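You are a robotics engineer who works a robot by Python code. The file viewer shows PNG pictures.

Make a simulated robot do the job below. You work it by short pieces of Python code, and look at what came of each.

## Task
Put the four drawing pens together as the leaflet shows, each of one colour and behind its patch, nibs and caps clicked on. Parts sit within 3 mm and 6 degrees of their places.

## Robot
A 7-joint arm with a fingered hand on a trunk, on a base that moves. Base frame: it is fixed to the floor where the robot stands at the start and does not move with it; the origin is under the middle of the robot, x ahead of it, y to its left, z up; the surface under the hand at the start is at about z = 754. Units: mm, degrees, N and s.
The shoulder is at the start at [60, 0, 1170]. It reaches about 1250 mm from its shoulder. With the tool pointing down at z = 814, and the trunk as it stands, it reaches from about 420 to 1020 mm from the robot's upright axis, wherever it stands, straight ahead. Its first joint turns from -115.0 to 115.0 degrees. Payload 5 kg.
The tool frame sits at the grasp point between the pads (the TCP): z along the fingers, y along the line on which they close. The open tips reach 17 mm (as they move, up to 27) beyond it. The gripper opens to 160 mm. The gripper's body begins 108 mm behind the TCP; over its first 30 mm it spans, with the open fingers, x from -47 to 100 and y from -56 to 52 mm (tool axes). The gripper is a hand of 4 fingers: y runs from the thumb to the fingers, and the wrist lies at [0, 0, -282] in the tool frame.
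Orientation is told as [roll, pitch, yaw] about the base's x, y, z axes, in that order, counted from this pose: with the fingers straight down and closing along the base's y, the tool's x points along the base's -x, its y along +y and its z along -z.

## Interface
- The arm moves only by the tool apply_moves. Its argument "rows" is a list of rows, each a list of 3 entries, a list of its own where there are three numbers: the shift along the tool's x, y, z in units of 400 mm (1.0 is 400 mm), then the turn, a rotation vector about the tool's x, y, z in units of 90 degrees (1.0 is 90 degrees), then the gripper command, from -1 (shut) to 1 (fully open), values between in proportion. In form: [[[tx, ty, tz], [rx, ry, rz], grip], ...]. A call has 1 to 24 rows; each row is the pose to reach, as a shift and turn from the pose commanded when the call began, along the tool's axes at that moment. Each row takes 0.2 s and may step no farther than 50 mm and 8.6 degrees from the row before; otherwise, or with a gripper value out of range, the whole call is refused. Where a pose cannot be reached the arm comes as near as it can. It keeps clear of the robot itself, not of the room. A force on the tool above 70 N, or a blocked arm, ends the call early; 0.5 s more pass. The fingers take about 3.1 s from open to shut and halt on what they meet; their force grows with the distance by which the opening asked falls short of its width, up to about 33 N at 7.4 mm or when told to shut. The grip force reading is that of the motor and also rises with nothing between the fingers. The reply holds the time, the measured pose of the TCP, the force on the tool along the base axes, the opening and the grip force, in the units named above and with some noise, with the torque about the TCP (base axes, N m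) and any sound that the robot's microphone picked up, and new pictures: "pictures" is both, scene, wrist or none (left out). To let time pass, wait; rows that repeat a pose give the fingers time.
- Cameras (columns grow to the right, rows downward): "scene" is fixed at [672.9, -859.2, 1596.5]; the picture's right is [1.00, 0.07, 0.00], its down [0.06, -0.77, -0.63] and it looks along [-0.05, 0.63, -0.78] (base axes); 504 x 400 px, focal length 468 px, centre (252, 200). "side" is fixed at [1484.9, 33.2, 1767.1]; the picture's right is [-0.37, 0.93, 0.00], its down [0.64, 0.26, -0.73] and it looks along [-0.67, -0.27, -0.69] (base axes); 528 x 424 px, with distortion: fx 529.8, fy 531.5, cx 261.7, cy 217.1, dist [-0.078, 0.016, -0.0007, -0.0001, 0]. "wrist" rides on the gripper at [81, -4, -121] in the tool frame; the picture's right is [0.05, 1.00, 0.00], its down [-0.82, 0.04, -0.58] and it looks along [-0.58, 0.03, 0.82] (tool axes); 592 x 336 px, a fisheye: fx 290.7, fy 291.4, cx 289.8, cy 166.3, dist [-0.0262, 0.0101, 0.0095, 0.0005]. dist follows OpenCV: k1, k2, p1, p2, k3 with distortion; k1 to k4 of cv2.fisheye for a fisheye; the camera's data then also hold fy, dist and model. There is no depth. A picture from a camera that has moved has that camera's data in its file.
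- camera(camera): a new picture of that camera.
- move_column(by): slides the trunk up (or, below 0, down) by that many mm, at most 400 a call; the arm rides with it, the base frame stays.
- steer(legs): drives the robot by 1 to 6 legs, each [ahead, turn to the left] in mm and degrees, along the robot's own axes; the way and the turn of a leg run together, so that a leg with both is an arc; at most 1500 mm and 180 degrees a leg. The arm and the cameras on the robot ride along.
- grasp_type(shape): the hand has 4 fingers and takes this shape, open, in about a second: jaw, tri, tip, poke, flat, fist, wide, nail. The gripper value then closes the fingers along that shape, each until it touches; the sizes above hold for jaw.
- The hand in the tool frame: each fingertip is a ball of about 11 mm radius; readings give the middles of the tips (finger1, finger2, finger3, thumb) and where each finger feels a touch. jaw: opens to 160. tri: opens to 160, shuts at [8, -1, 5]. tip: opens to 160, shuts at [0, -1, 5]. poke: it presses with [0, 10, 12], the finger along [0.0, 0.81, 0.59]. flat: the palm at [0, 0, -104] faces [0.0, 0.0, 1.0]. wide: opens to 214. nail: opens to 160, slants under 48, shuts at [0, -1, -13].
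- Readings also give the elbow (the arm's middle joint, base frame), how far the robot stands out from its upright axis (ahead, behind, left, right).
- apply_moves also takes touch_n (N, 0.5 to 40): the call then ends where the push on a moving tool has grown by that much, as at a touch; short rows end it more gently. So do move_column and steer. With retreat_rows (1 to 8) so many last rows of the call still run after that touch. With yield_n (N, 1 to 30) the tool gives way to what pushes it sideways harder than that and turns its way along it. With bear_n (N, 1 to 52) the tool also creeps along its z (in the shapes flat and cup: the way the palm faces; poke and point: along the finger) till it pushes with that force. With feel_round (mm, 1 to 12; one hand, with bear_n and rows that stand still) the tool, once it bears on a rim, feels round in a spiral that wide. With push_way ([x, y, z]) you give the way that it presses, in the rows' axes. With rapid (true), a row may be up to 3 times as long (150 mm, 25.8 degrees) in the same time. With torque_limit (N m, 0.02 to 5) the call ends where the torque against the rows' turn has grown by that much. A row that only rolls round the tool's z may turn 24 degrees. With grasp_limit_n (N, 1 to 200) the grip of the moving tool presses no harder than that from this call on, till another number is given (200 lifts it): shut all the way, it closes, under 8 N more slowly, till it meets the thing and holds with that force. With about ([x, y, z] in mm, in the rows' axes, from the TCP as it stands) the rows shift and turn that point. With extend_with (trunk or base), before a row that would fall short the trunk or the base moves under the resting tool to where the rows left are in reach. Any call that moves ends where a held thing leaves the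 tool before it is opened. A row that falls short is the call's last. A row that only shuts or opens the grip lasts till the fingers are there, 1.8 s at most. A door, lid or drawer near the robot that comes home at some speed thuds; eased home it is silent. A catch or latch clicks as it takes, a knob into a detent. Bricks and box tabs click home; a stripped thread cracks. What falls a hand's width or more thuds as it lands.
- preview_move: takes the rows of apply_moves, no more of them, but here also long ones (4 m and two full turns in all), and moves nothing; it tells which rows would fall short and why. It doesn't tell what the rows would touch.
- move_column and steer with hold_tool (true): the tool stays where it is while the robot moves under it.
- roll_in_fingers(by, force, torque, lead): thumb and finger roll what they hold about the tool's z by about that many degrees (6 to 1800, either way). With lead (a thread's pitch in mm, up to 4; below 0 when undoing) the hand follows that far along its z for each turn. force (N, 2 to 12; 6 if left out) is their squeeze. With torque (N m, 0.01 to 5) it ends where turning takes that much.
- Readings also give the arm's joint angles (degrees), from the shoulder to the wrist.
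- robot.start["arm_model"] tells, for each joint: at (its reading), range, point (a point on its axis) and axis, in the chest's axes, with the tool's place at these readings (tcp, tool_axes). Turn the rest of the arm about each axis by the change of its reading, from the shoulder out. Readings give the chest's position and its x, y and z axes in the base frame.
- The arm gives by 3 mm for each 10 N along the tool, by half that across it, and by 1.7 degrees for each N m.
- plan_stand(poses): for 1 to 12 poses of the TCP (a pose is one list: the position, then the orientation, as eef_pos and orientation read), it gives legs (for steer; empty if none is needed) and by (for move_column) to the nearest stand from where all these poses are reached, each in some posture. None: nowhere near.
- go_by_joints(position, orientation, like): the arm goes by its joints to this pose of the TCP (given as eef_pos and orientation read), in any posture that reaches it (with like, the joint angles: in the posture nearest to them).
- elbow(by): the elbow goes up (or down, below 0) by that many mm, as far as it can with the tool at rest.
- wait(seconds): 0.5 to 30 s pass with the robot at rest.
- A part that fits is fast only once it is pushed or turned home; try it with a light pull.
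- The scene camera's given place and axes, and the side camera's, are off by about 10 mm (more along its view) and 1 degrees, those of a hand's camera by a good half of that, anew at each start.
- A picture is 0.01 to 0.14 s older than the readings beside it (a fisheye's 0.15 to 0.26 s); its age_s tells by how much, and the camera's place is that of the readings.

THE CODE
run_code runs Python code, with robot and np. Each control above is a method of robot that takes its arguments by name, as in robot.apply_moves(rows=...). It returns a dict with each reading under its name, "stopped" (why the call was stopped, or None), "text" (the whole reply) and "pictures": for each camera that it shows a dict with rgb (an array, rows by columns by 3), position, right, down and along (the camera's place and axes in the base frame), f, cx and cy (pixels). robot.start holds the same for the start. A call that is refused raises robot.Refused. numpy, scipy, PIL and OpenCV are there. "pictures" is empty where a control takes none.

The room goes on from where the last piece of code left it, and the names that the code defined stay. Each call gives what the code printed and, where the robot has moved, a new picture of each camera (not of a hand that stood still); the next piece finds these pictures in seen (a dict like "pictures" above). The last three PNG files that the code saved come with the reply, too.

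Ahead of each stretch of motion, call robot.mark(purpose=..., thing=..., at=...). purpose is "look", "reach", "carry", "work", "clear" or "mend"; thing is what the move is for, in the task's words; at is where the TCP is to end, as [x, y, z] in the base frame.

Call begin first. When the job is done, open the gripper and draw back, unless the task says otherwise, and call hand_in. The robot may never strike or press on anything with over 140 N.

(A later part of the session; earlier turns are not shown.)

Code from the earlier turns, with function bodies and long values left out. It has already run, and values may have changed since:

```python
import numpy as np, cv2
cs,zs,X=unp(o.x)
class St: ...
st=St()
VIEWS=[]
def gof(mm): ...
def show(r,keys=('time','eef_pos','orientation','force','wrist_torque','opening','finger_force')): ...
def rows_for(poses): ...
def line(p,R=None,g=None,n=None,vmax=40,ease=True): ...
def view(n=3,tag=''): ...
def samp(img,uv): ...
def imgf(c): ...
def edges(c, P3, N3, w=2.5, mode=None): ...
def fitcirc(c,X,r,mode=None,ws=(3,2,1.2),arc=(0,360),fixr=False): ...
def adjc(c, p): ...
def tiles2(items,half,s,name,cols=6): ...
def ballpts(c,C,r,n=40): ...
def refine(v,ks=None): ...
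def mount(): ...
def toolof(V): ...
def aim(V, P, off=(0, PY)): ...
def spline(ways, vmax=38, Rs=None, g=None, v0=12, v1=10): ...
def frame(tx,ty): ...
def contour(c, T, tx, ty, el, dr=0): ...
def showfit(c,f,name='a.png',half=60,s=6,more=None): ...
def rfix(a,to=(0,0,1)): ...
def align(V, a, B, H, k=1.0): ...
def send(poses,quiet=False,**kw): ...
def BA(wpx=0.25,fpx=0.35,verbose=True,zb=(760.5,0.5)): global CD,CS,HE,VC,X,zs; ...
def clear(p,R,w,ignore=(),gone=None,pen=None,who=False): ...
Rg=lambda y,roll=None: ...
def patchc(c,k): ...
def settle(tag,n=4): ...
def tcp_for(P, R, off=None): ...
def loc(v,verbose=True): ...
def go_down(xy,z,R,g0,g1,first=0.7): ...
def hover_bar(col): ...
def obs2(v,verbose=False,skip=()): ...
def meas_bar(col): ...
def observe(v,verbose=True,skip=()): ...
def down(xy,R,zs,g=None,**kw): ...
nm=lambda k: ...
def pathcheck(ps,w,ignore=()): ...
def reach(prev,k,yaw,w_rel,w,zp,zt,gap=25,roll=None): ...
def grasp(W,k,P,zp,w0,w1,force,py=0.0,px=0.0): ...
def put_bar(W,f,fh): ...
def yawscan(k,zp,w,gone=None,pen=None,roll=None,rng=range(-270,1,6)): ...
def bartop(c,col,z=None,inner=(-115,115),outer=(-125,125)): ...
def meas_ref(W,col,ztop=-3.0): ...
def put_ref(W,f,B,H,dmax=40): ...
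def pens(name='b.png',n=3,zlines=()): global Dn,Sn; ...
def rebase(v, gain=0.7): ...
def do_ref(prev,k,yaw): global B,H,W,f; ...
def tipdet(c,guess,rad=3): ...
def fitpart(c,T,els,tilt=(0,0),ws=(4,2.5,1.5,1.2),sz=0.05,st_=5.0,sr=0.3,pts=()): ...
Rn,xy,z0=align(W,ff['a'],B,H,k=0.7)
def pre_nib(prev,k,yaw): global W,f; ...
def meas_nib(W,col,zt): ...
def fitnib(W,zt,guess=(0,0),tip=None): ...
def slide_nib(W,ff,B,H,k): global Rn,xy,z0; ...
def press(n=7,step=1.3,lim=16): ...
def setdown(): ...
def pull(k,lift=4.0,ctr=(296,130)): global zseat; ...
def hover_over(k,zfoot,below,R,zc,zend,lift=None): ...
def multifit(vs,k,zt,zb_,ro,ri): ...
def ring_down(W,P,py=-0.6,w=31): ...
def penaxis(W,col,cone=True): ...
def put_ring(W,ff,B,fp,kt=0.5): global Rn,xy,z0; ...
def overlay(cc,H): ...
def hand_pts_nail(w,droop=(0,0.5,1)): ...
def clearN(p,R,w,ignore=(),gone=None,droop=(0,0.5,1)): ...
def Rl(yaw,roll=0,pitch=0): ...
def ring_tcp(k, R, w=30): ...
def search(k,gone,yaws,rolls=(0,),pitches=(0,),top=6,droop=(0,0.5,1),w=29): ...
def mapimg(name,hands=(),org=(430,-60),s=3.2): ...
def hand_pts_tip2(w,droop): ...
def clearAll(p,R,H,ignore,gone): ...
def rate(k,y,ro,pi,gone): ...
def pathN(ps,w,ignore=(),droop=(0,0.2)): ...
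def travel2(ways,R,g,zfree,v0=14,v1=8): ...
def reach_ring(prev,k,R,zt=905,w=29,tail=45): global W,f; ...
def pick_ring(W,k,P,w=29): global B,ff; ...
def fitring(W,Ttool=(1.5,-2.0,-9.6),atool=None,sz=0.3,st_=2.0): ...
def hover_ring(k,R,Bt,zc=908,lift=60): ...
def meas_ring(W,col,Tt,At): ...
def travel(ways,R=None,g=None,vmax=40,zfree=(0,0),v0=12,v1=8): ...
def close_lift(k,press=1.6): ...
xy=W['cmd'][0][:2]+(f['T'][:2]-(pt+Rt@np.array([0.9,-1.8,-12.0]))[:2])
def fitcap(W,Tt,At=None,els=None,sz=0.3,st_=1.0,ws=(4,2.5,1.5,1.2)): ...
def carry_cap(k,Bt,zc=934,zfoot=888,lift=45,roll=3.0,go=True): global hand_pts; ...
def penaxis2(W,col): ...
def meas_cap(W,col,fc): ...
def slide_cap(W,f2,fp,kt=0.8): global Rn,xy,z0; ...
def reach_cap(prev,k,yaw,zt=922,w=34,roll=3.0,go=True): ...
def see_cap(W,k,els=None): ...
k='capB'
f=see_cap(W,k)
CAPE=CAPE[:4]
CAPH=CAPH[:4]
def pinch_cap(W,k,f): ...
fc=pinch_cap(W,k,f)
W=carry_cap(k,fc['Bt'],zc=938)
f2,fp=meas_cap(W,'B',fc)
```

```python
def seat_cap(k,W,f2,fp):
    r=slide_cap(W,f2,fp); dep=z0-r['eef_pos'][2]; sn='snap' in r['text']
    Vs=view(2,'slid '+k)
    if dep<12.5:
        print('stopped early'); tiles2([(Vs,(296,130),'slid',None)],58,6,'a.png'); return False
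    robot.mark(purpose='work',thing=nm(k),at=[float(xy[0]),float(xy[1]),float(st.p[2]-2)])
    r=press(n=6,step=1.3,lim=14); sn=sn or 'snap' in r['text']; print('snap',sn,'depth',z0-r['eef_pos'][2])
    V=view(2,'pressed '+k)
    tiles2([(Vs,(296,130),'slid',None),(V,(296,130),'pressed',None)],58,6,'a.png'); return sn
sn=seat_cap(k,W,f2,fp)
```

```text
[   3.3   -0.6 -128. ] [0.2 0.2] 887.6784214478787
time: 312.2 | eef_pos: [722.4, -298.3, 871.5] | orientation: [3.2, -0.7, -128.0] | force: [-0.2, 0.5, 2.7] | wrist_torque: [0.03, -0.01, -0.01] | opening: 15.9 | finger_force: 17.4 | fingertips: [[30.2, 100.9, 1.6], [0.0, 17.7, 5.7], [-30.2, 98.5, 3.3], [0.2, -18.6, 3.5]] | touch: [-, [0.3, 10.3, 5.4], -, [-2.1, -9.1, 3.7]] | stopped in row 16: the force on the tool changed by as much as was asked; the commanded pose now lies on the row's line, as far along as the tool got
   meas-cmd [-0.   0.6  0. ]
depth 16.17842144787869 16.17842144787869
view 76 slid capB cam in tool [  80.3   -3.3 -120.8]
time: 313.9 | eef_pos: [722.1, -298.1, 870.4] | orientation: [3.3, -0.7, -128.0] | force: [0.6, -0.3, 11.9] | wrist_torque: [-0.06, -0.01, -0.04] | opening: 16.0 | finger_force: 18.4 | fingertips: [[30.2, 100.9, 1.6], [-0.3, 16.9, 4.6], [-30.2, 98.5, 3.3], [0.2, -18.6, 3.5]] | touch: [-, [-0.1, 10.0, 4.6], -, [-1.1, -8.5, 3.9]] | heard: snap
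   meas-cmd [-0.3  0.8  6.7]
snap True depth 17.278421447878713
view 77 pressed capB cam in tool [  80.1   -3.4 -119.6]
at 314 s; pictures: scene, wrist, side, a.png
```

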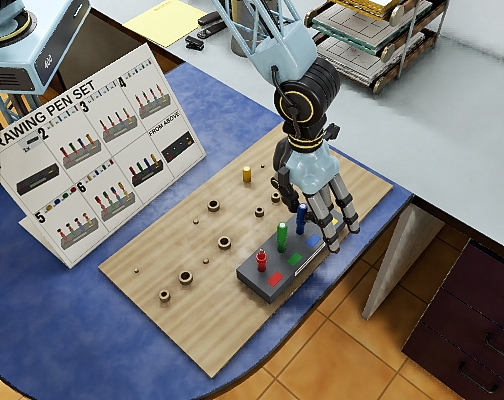

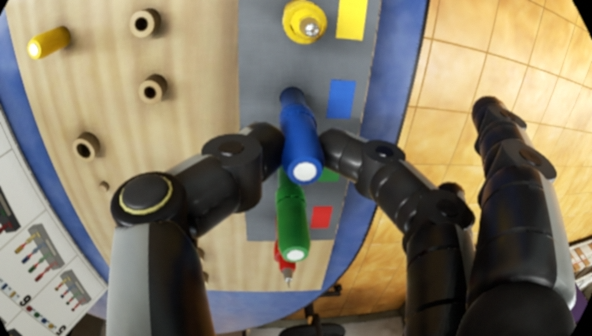

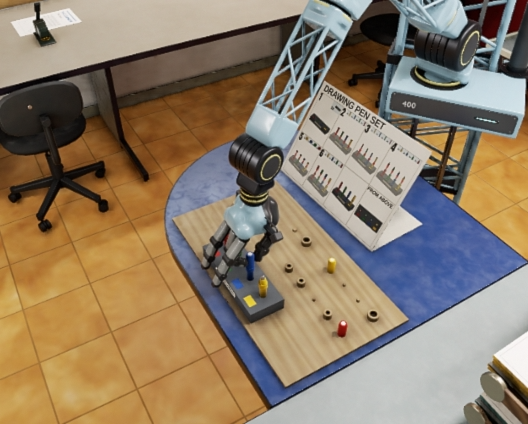

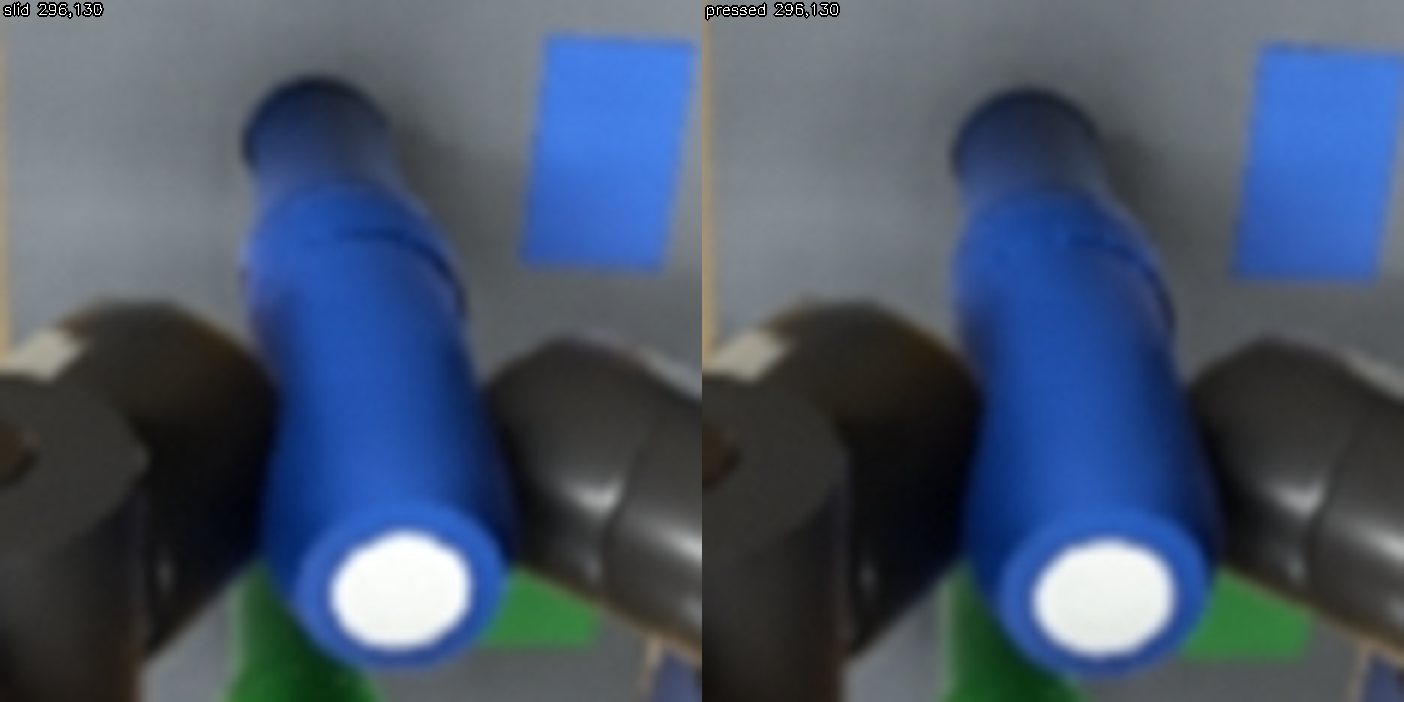

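```python
pull(k,lift=6.0); print(zseat)
```

```text
time: 314.9 | eef_pos: [721.8, -297.8, 874.9] | orientation: [3.2, -0.7, -128.0] | force: [-0.3, 0.2, -0.3] | wrist_torque: [0.02, -0.02, -0.01] | opening: 15.9 | finger_force: 18.1 | fingertips: [[30.2, 100.9, 1.6], [0.2, 16.6, 5.1], [-30.2, 98.5, 3.3], [0.2, -19.4, 3.3]] | touch: [-, [-0.5, 9.6, 4.3], -, [-0.6, -9.4, 4.2]]
   meas-cmd [-0.6  1.1 -0.2]
view 78 pull capB cam in tool [  80.1   -2.8 -120.1]
869.0500000000001
at 315 s; pictures: scene, wrist, side, a.png
```

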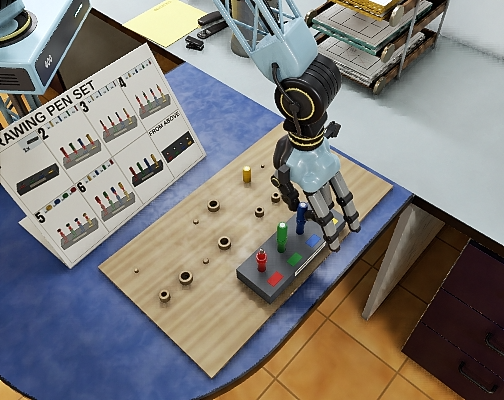

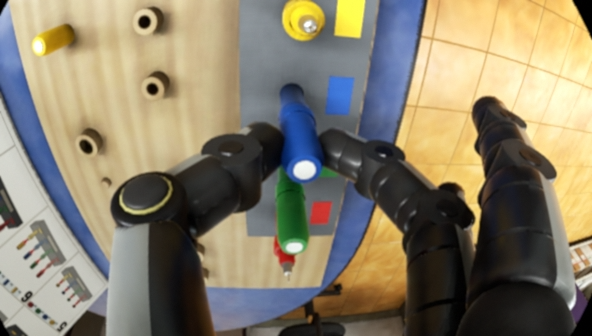

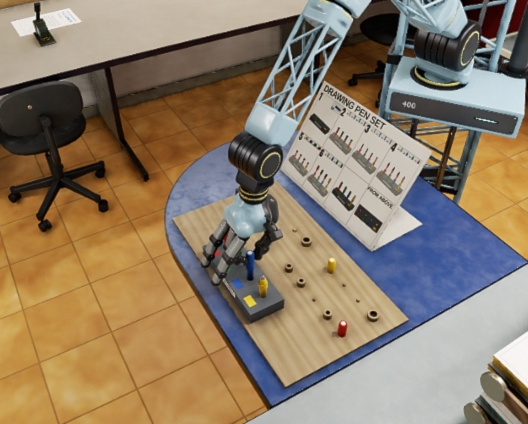

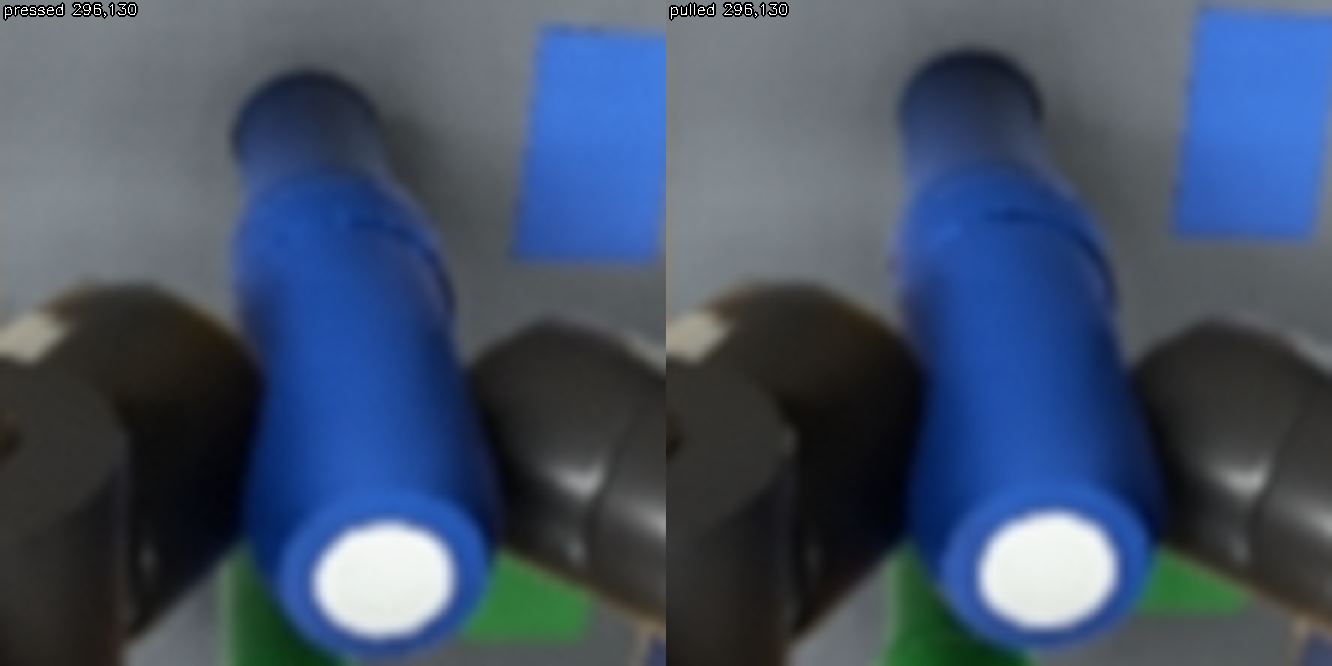

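```python
r=down(xy,Rn,[zseat+2.5,zseat+0.8])
k='capY'; W=reach_cap('capB',k,-82,zt=932)
CAPY=[('dot',('c',0,5.2,(-180,180),(0,0,-1))),('s',('s',12,36,9.37,1,(0,0,1))),('s',('s',12,36,9.37,-1,(0,0,1))),('foot',('c',40.6,9.5,(-70,70),None))]
f=see_cap(W,k,CAPY)
```

```text
time: 316.0 | eef_pos: [721.8, -298.9, 869.9] | orientation: [3.2, -0.8, -128.0] | force: [-1.0, -0.2, 3.3] | wrist_torque: [0.02, 0.01, 0.0] | opening: 15.9 | finger_force: 17.9 | fingertips: [[30.2, 100.9, 1.6], [0.2, 16.6, 5.1], [-30.2, 98.5, 3.3], [-0.1, -18.9, 3.2]] | touch: [-, [-0.7, 10.0, 5.4], -, [-1.2, -9.4, 3.7]]
   meas-cmd [-0.6  0.   0. ]
rows 13 clearance (5.1, 'penB', [722.0, -299.0, 884.0])
time: 320.9 | eef_pos: [595.4, -132.6, 830.7] | orientation: [3.0, -0.1, -82.1] | force: [-1.1, -0.3, 0.2] | wrist_torque: [-0.04, 0.0, 0.0] | opening: 35.9 | finger_force: 0.1 | fingertips: [[29.6, 124.9, -15.4], [-0.3, 27.8, 5.9], [-30.5, 125.5, -15.1], [-0.1, -29.7, 3.5]]
   meas-cmd [-0.2 -0.  -1.7]
view 79 pre capY cam in tool [  81.2   -3.8 -121.2]
marks ['capR']
loc 1 marks corr [ 0.13 -0.18  0.2  -0.01 -0.01 -0.01] tool-cmd [ 0.32 -0.46  0.4 ]
cap-map [ 0.37  0.14 -0.  ] [-0.01 -0.01] {'dot': -0.03, 'foot': 0.02, 's': -0.08} [0.07, 0.14, 0.1, 0.15]
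at 321 s; pictures: scene, wrist, side, a.png
```

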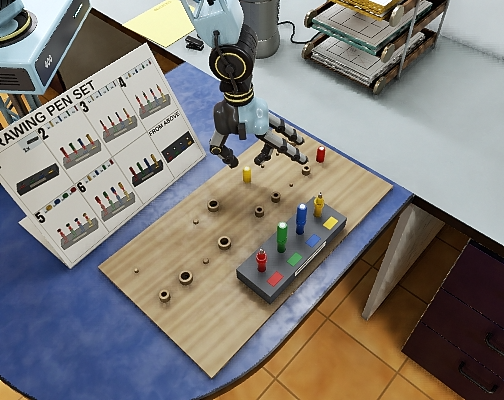

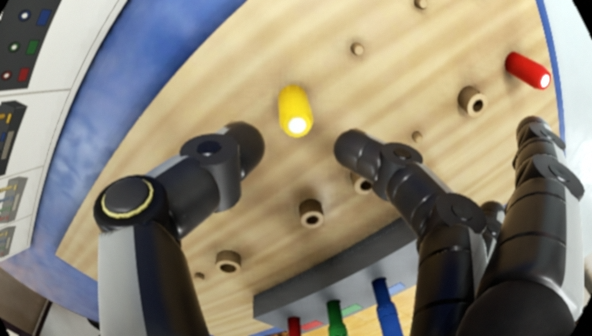

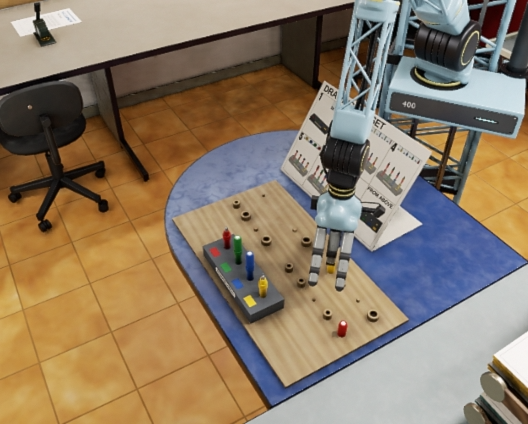

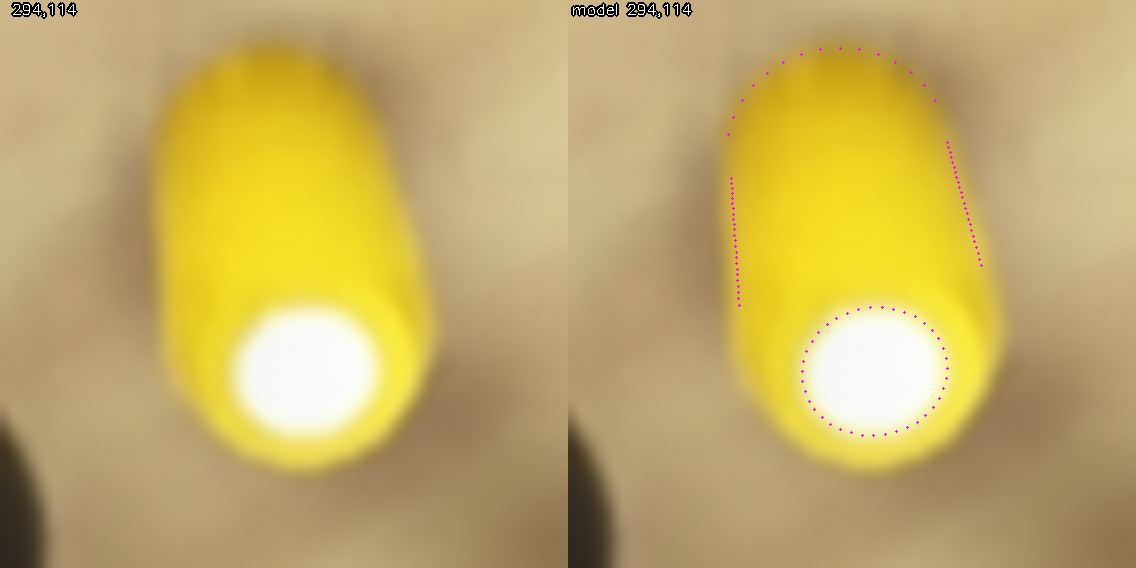

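```python
CAPH0=list(CAPH)
CAPH=[('dot',('c',0,5.2,(-180,180),(0,0,-1))),('s',('s',29,38,9.37,1,(0,0,1))),('s',('s',29,38,9.37,-1,(0,0,1))),('foot',('c',40.6,9.5,(-70,70),None))]
fc=pinch_cap(W,k,f)
```

```text
correction [  0.5  -0.  -40.4] clearance (25.5, 'colrefY')
time: 324.1 | eef_pos: [597.2, -132.7, 790.9] | orientation: [3.0, -0.1, -82.1] | force: [0.2, -0.7, -0.3] | wrist_torque: [0.02, -0.01, 0.0] | opening: 16.0 | finger_force: 17.4 | fingertips: [[30.2, 108.4, -0.8], [0.8, 18.7, 5.5], [-29.7, 109.7, -3.8], [0.5, -19.6, 4.1]] | touch: [-, [1.6, 9.3, 5.7], -, [-1.3, -9.3, 4.2]]
   meas-cmd [ 1.1 -0.1 -1.2]
view 80 pinch capY cam in tool [  81.2   -5.3 -120.9]
marks []
loc 0 marks corr [ 0.14  0.12 -0.06  0.    0.    0.  ] tool-cmd [-0.22 -0.18  0.1 ]
[  0.22135061   0.91011623 -10.65559921]
top [ -0.02   1.9  -10.56] foot [ 0.51 -0.65 29.96] tilt [ 0.69 -0.52] {'dot': -0.04, 'foot': 0.0, 's': 0.08} [0.07, 0.4, 0.09, 0.07]
at 324 s; pictures: scene, wrist, side, a.png
```

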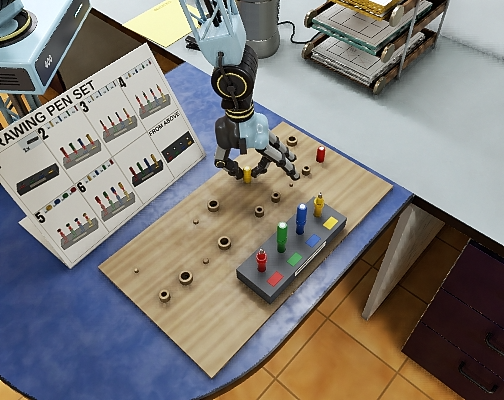

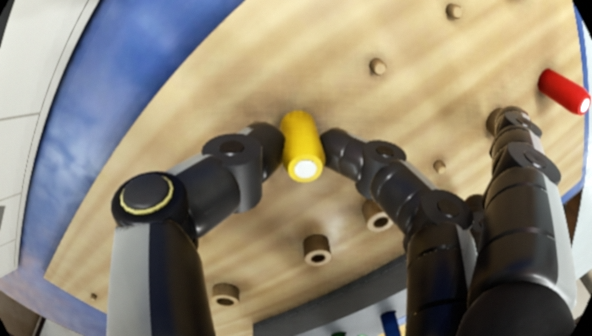

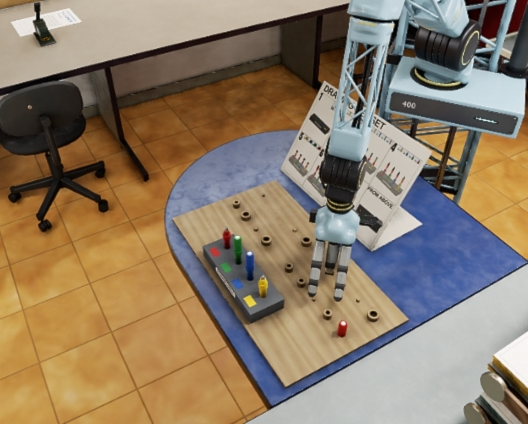

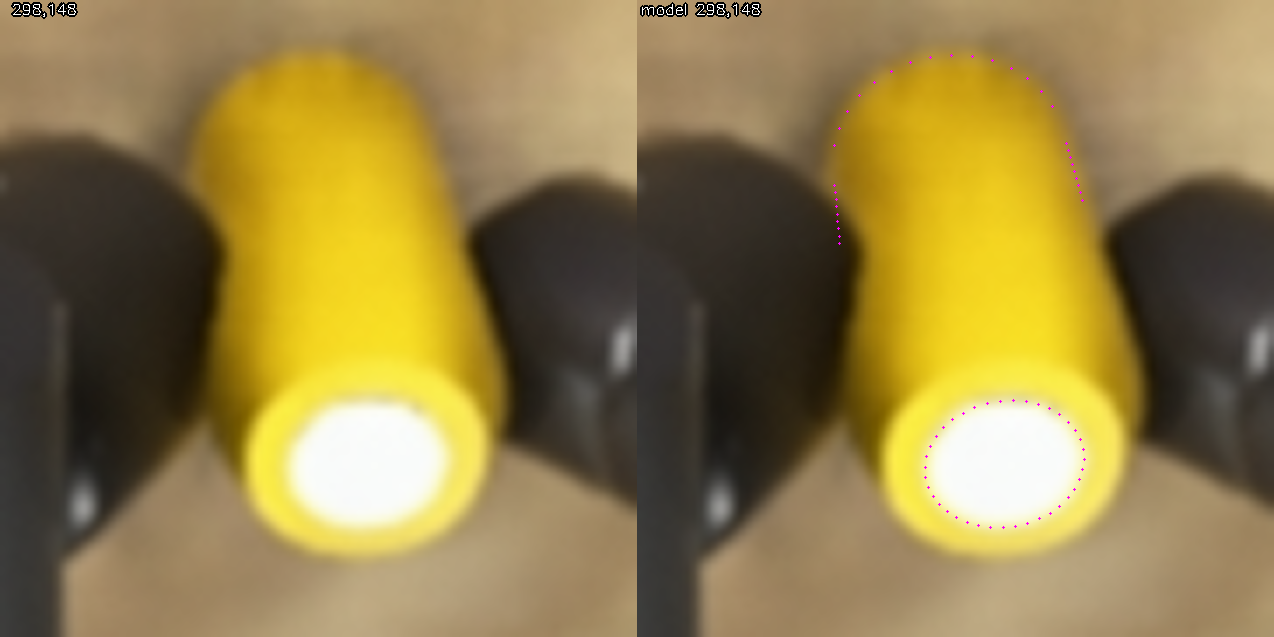

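```python
CAPH=[('dot',('c',0,5.2,(-180,180),(0,0,-1))),('s',('s',29,38,9.37,1,None)),('s',('s',29,38,9.37,-1,None)),('foot',('c',40.6,9.5,(-70,70),None))]
fc['Tt']=fc['Tt']+np.array([-0.15,0,0.25]); fc['Bt']=fc['Bt']+np.array([-0.15,0,0.25])
W=carry_cap(k,fc['Bt'],zc=938); f2,fp=meas_cap(W,'Y',fc)
```

```text
rows 14 clearance (10.0, 'penY', [759.0, -252.0, 918.0])
time: 327.6 | eef_pos: [757.2, -252.7, 919.0] | orientation: [2.8, 0.1, -128.2] | force: [0.4, 0.0, -0.2] | wrist_torque: [-0.05, -0.06, -0.03] | opening: 15.9 | finger_force: 17.8 | fingertips: [[29.5, 103.3, 2.1], [0.8, 18.7, 5.5], [-29.4, 94.7, 5.1], [0.5, -18.6, 3.8]] | touch: [-, [1.0, 9.2, 5.1], -, [-1.1, -8.7, 4.5]]
   meas-cmd [-1.4 -0.5  0.8]
view 81 hover capY cam in tool [  80.6   -5.8 -120.4]
marks ['pR', 'pY']
loc 2 marks corr [ 1.48 -0.12 -0.37 -0.   -0.01 -0.  ] tool-cmd [-2.29 -0.27  0.53]
top [ -0.23   2.17 -10.3 ] foot [ 0.84 -0.66 30.18] tilt [-0.05 -1.88] {'dot': -0.0, 'foot': 0.02, 's': 0.63} [0.11, 0.0, 0.09, 0.22]
sleeve top-hole [ 0.24  0.18 59.68] [ 0.03 -0.34] {'b': 0.02, 'bf': 0.01, 'cone': -0.46, 'fl': 0.59} [0.13, 0.56, 0.15, 0.24, 0.05, 0.08] axis at holder [ 0.21  0.54 -0.01] target-foot [  1.29   0.73 -30.91]
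at 328 s; pictures: scene, wrist, side, a.png
```

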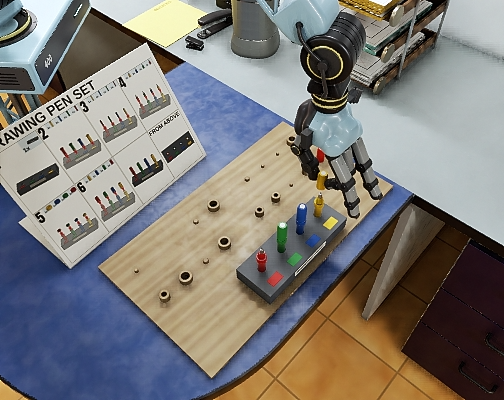

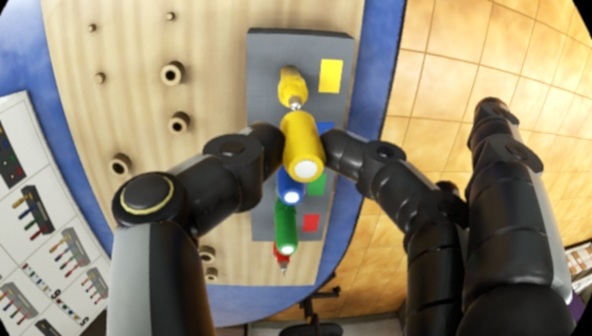

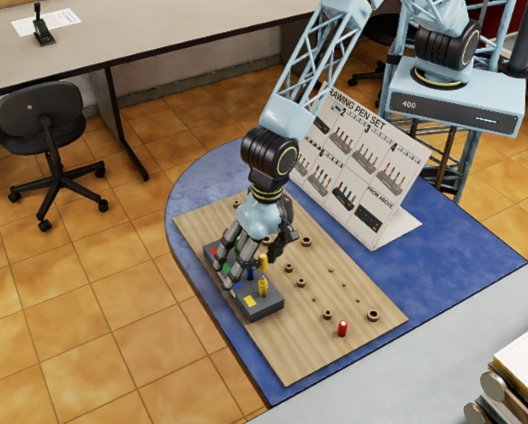

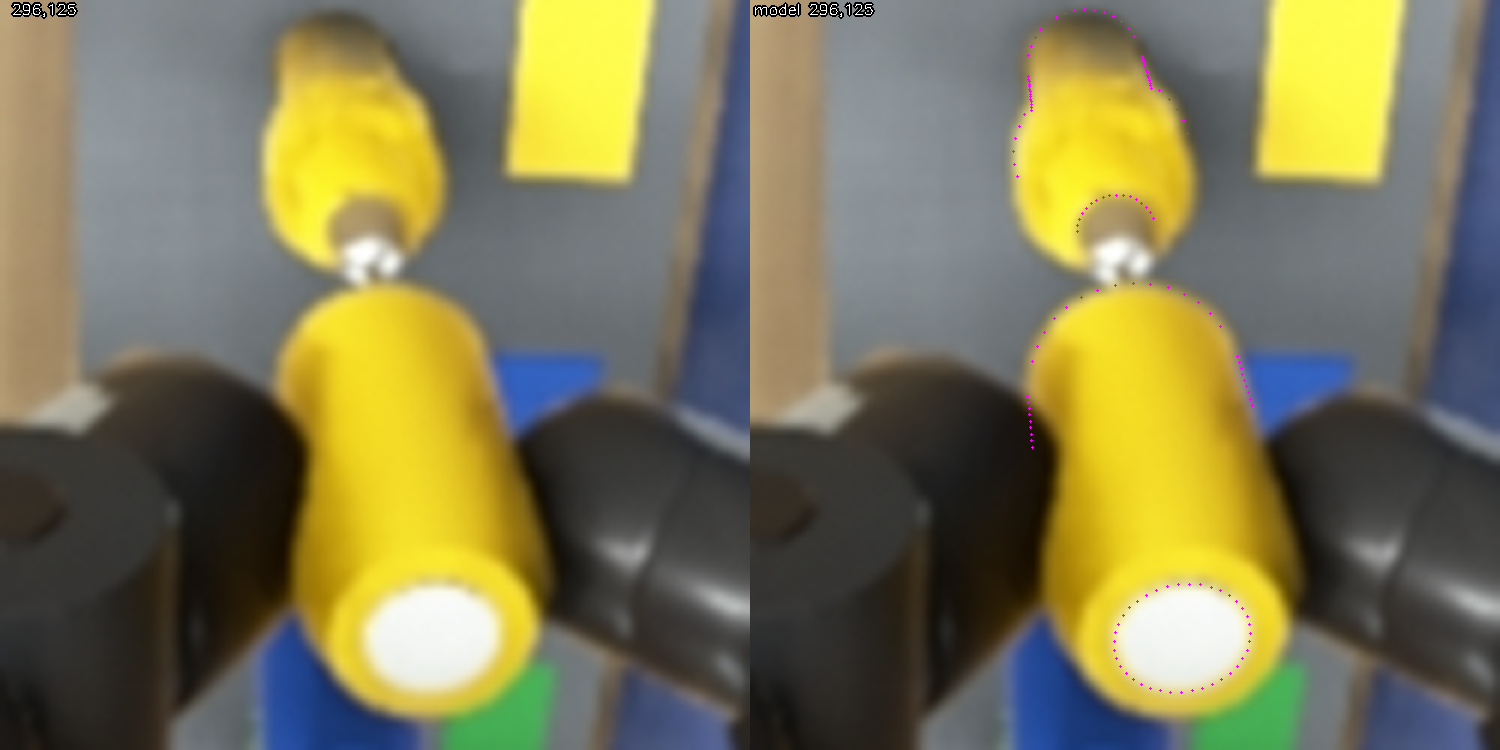

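```python
pt,Rt=toolof(W); f2['B']=f2['B']-0.45*Rt[:,0]; a_=f2['T']-f2['B']; f2['a']=a_/np.linalg.norm(a_)
sn=seat_cap(k,W,f2,fp)
```

```text
[   3.9   -0.7 -128. ] [1.4 1.7] 887.6342759295669
time: 332.1 | eef_pos: [759.9, -249.9, 872.6] | orientation: [3.8, -0.7, -128.0] | force: [-0.5, 1.1, 1.9] | wrist_torque: [0.01, 0.01, -0.01] | opening: 16.1 | finger_force: 18.2 | fingertips: [[29.5, 103.3, 2.1], [0.1, 17.9, 5.6], [-29.4, 94.7, 5.1], [-0.3, -18.7, 2.8]] | touch: [-, [1.0, 10.2, 4.8], -, [-1.0, -9.7, 3.9]] | stopped in row 16: the force on the tool changed by as much as was asked; the commanded pose now lies on the row's line, as far along as the tool got
   meas-cmd [-0.1  0.6  0. ]
depth 15.034275929566888 15.034275929566888
view 82 slid capY cam in tool [  80.3   -4.9 -120.3]
time: 333.8 | eef_pos: [760.8, -250.8, 870.6] | orientation: [3.9, -0.7, -127.9] | force: [-1.2, 0.7, 12.6] | wrist_torque: [0.01, 0.05, 0.0] | opening: 16.5 | finger_force: 17.7 | fingertips: [[29.5, 103.3, 2.1], [0.1, 17.9, 5.6], [-29.4, 94.7, 5.1], [-0.3, -18.7, 2.8]] | touch: [-, [1.0, 9.7, 4.9], -, [-0.5, -8.9, 3.9]] | heard: snap
   meas-cmd [ 0.8 -0.3  5.8]
snap True depth 17.03427592956689
view 83 pressed capY cam in tool [  80.3   -5.  -119.1]
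at 334 s; pictures: scene, wrist, side, a.png
```

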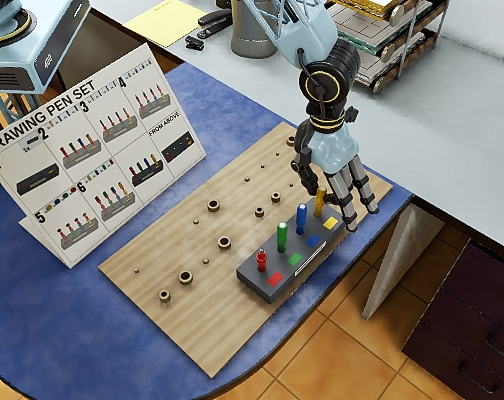

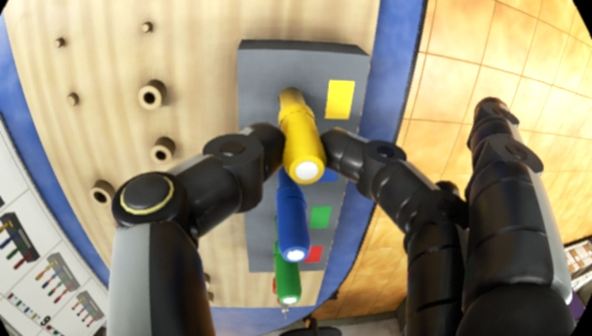

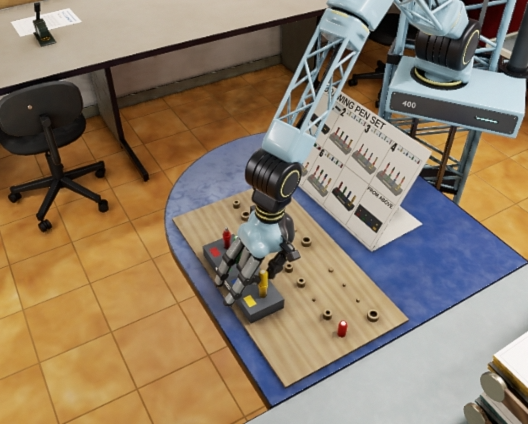

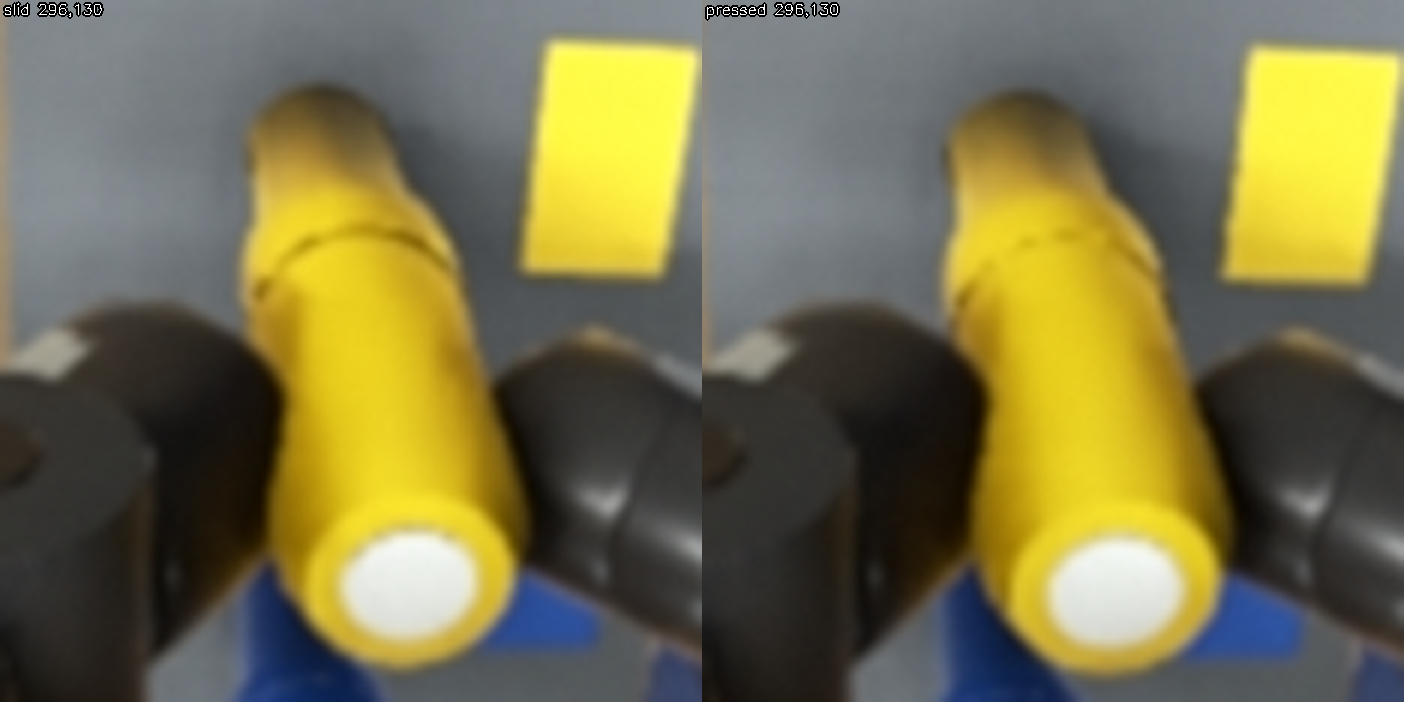

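```python
pull(k,lift=5.5); print(zseat)
```

```text
time: 334.8 | eef_pos: [759.4, -250.6, 874.8] | orientation: [3.8, -0.7, -128.0] | force: [0.0, -0.2, -1.4] | wrist_torque: [0.02, -0.04, 0.05] | opening: 16.0 | finger_force: 18.3 | fingertips: [[29.5, 103.3, 2.1], [-1.3, 17.3, 4.7], [-29.4, 94.7, 5.1], [0.2, -18.5, 4.6]] | touch: [-, [0.6, 9.4, 5.4], -, [-0.9, -8.8, 4.2]]
   meas-cmd [-0.6 -0.1 -1.2]
view 84 pull capY cam in tool [  81.9   -5.  -120.6]
870.5
at 335 s; pictures: scene, wrist, side, a.png
```

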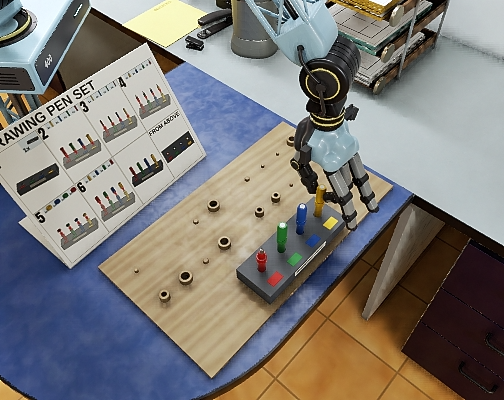

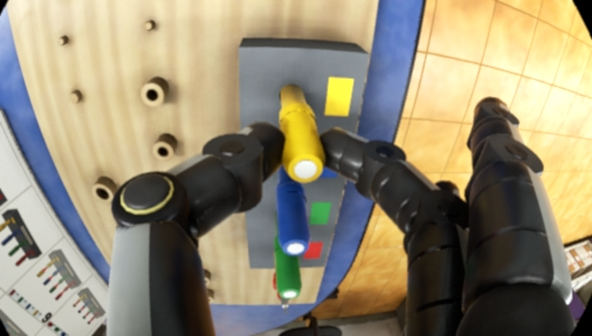

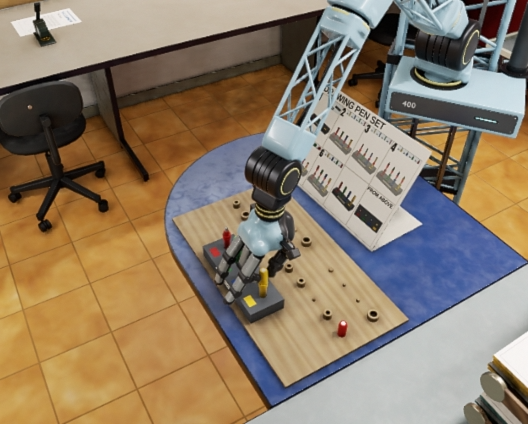

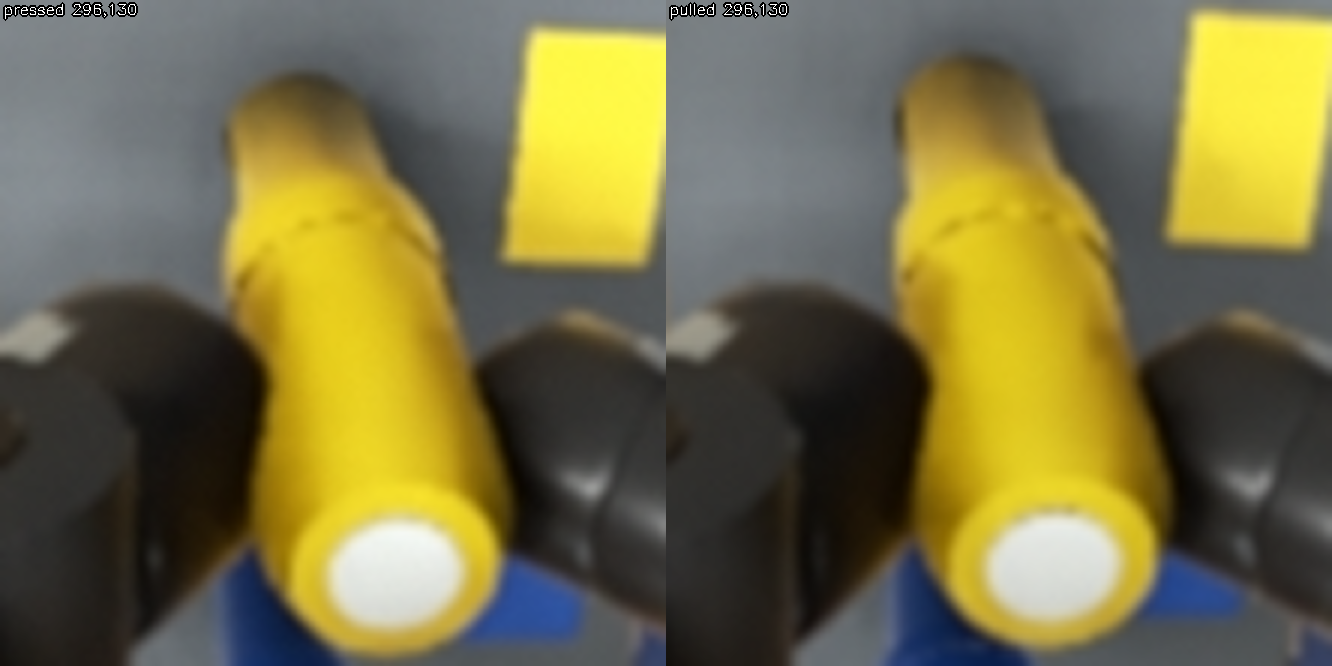

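```python
r=down(xy,Rn,[zseat+2.3,zseat+0.6])
k='capR'; W=reach_cap('capY',k,-128,zt=932)
CAPH=CAPH0
f=see_cap(W,k)
```

```text
time: 336.1 | eef_pos: [759.5, -249.7, 871.2] | orientation: [3.8, -0.7, -128.0] | force: [-0.7, -0.1, 2.4] | wrist_torque: [0.0, 0.02, 0.0] | opening: 16.0 | finger_force: 17.9 | fingertips: [[29.5, 103.3, 2.1], [0.0, 17.9, 5.4], [-29.4, 94.7, 5.1], [0.2, -18.5, 4.6]] | touch: [-, [0.8, 10.6, 4.8], -, [0.0, -8.8, 4.5]]
   meas-cmd [-0.5  0.8  0.1]
rows 12 clearance (5.4, 'penY', [760.0, -251.0, 886.0])
time: 340.8 | eef_pos: [768.4, -55.2, 831.9] | orientation: [2.9, 0.1, -128.1] | force: [-0.1, 0.7, 0.0] | wrist_torque: [-0.01, -0.03, 0.01] | opening: 36.2 | finger_force: 0.1 | fingertips: [[30.4, 124.9, -14.9], [0.3, 27.0, 6.5], [-29.3, 123.3, -12.6], [0.3, -29.6, 4.2]]
   meas-cmd [-1.1  0.5 -0.5]
view 85 pre capR cam in tool [  81.3   -4.2 -120.7]
marks ['capR']
loc 1 marks corr [-0.2  -1.2   0.29 -0.02  0.01 -0.  ] tool-cmd [-1.3  -0.12  0.61]
cap-map [0.02 0.11 0.  ] [ 0.42 -0.01] {'dot': 0.11, 'foot': 0.16, 's': 0.04} [0.1, 0.09, 0.06, 0.15]
at 341 s; pictures: scene, wrist, side, a.png
```

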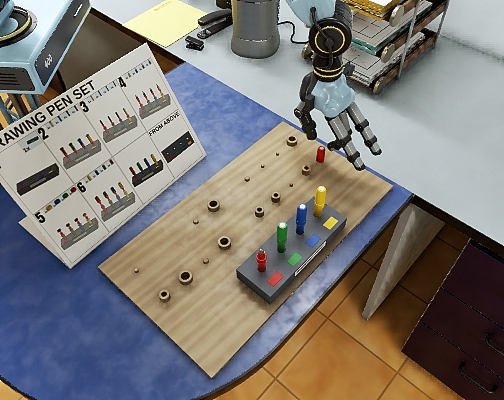

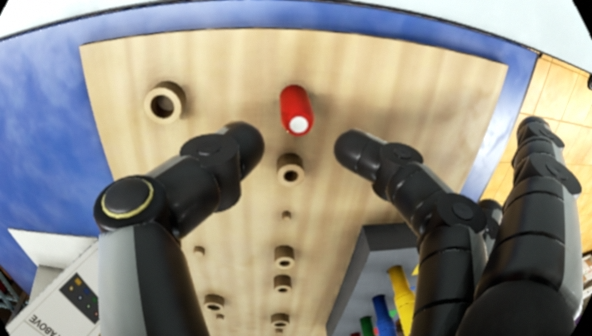

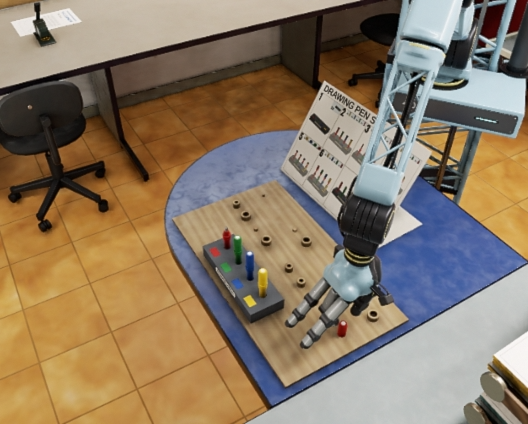

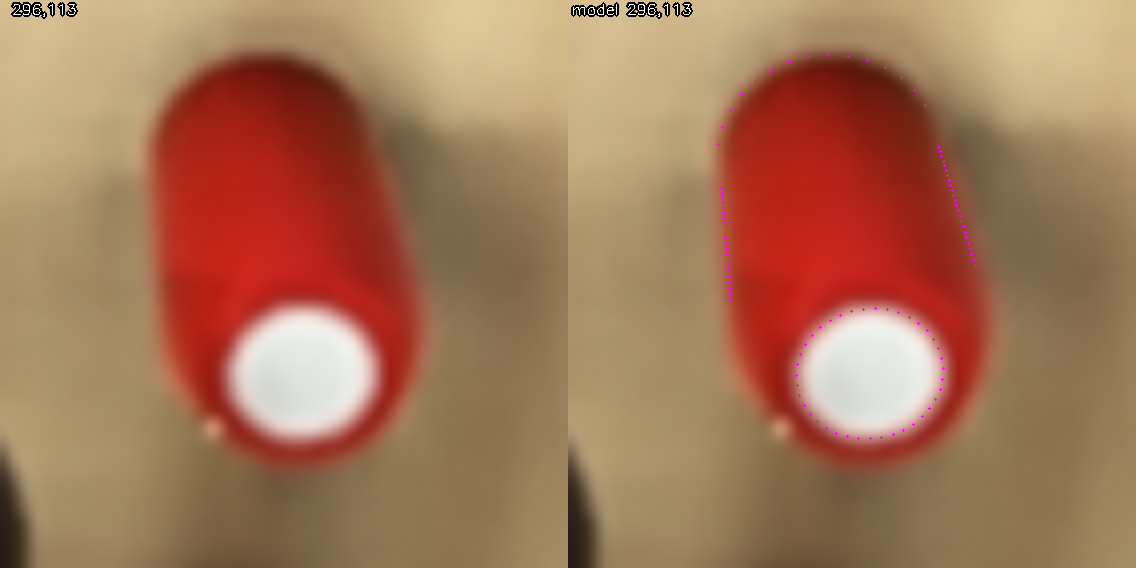

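```python
fc=pinch_cap(W,k,f)
ps=carry_cap(k,fc['Bt'],zc=942,go=False); print([p_.round(0).tolist() for p_,_,_ in ps])
```

```text
correction [  1.2  -0.6 -40.9] clearance (29.8, 'colbarR')
time: 344.0 | eef_pos: [769.4, -55.1, 789.3] | orientation: [2.9, 0.1, -128.1] | force: [0.8, -0.1, 0.0] | wrist_torque: [-0.01, 0.05, -0.01] | opening: 14.2 | finger_force: 18.1 | fingertips: [[30.3, 110.3, -4.0], [-0.5, 17.5, 6.3], [-30.6, 108.4, -1.9], [0.4, -19.5, 3.3]] | touch: [-, [0.1, 10.3, 6.3], -, [0.3, -10.0, 4.3]]
   meas-cmd [-1.3  1.1 -2.6]
view 86 pinch capR cam in tool [  80.6   -3.9 -122.4]
marks []
loc 0 marks corr [ 0.54 -0.28 -0.13  0.    0.    0.  ] tool-cmd [-0.9   0.44  0.2 ]
[ -0.05070357   0.89666937 -10.77155263]
top [ -0.29   1.42 -10.72] foot [-0.06 -0.4  29.84] tilt [-0.64 -0.07] {'dot': 0.05, 'foot': 0.01, 's': 0.32} [0.1, 0.0, 0.12, 0.28]
rows 18 clearance (10.0, 'penR', [648.0, -393.0, 918.0])
[[771.0, -56.0, 796.0], [771.0, -56.0, 805.0], [771.0, -56.0, 818.0], [771.0, -56.0, 841.0], [771.0, -56.0, 875.0], [771.0, -56.0, 914.0], [764.0, -74.0, 942.0], [751.0, -111.0, 942.0], [738.0, -147.0, 942.0], [724.0, -184.0, 942.0], [711.0, -220.0, 942.0], [698.0, -257.0, 942.0], [684.0, -293.0, 942.0], [671.0, -329.0, 942.0], [658.0, -364.0, 942.0], [649.0, -389.0, 940.0], [648.0, -393.0, 924.0], [648.0, -393.0, 918.0]]
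at 344 s; pictures: scene, wrist, side, a.png
```

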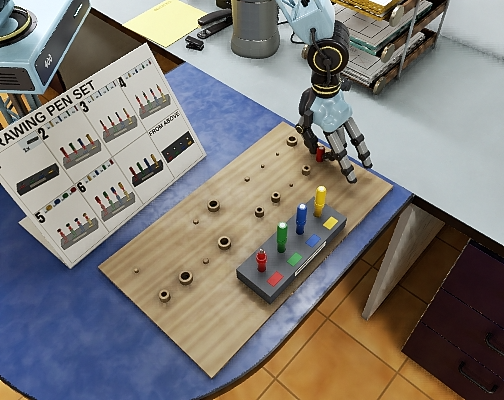

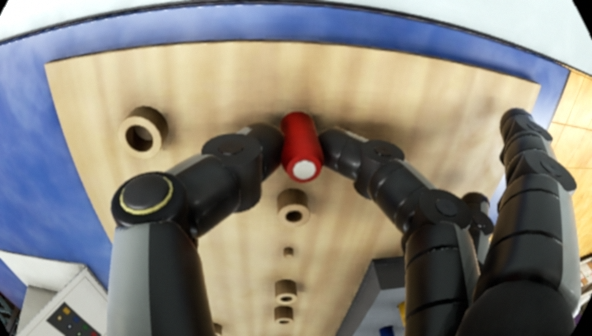

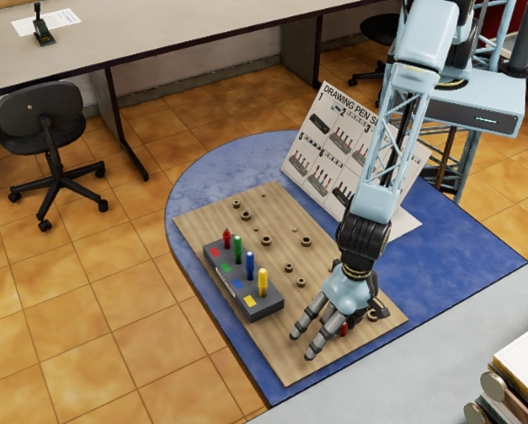

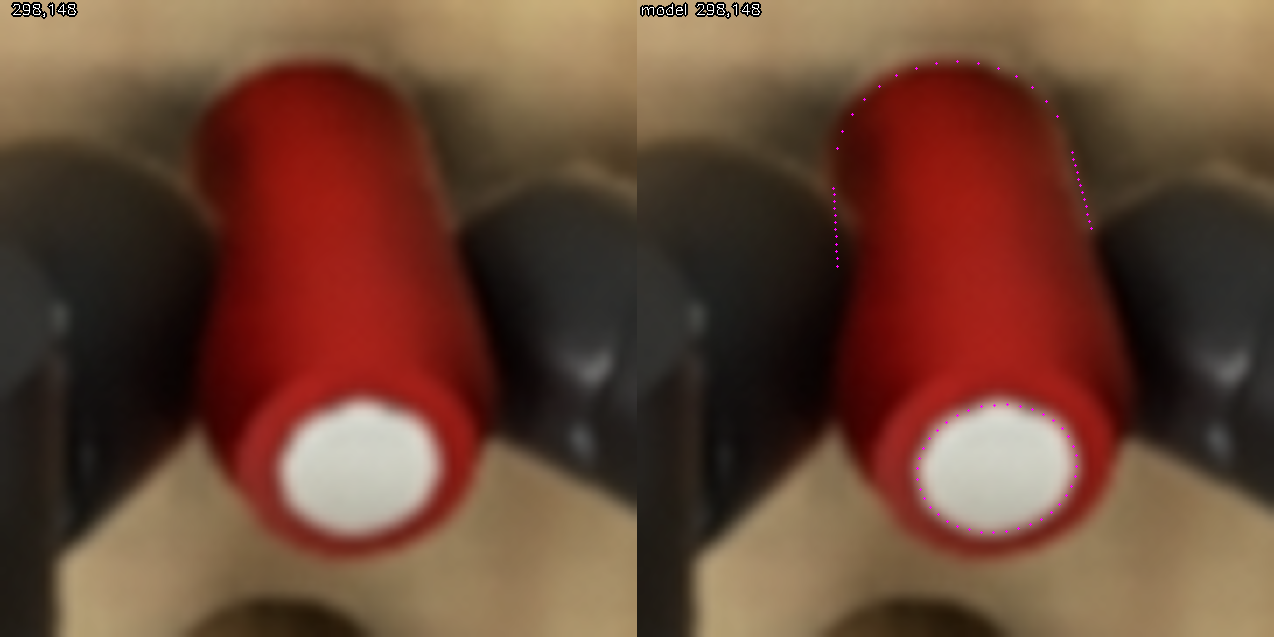

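```python
fc['Tt']=fc['Tt']+np.array([-0.25,0,0.4]); fc['Bt']=fc['Bt']+np.array([-0.2,0,0.4])
W=carry_cap(k,fc['Bt'],zc=940); f2,fp=meas_cap(W,'R',fc)
```

```text
rows 18 clearance (10.0, 'penR', [648.0, -393.0, 918.0])
time: 348.1 | eef_pos: [646.6, -392.0, 916.4] | orientation: [3.2, -0.1, -128.0] | force: [-0.8, 0.2, 0.3] | wrist_torque: [-0.02, 0.03, -0.01] | opening: 14.1 | finger_force: 17.9 | fingertips: [[30.3, 98.6, 4.4], [-0.5, 17.5, 6.3], [-29.7, 102.5, 1.8], [0.4, -19.5, 3.3]] | touch: [-, [0.5, 10.6, 6.3], -, [0.0, -9.1, 4.3]]
   meas-cmd [-1.3  0.8 -1.8]
view 87 hover capR cam in tool [  81.2   -2.3 -120.4]
marks ['pR']
loc 1 marks corr [-0.24  0.33 -0.21  0.02  0.01 -0.01] tool-cmd [-0.75  0.56 -0.06]
top [ -0.53   1.58 -10.32] foot [-0.81 -0.8  30.21] tilt [0.42 0.27] {'dot': 0.16, 'foot': 0.49, 's': 0.42} [0.14, 0.0, 0.06, 0.11]
sleeve top-hole [-3.000e-02  3.900e-01  5.968e+01] [-0.05  0.12] {'b': -0.1, 'bf': 0.06, 'cone': -0.09, 'fl': -0.17} [0.25, 0.35, 0.21, 0.18, 0.06, 0.09] axis at holder [ 0.02  0.26 -0.02] target-foot [  0.31   0.82 -29.5 ]
at 349 s; pictures: scene, wrist, side, a.png
```

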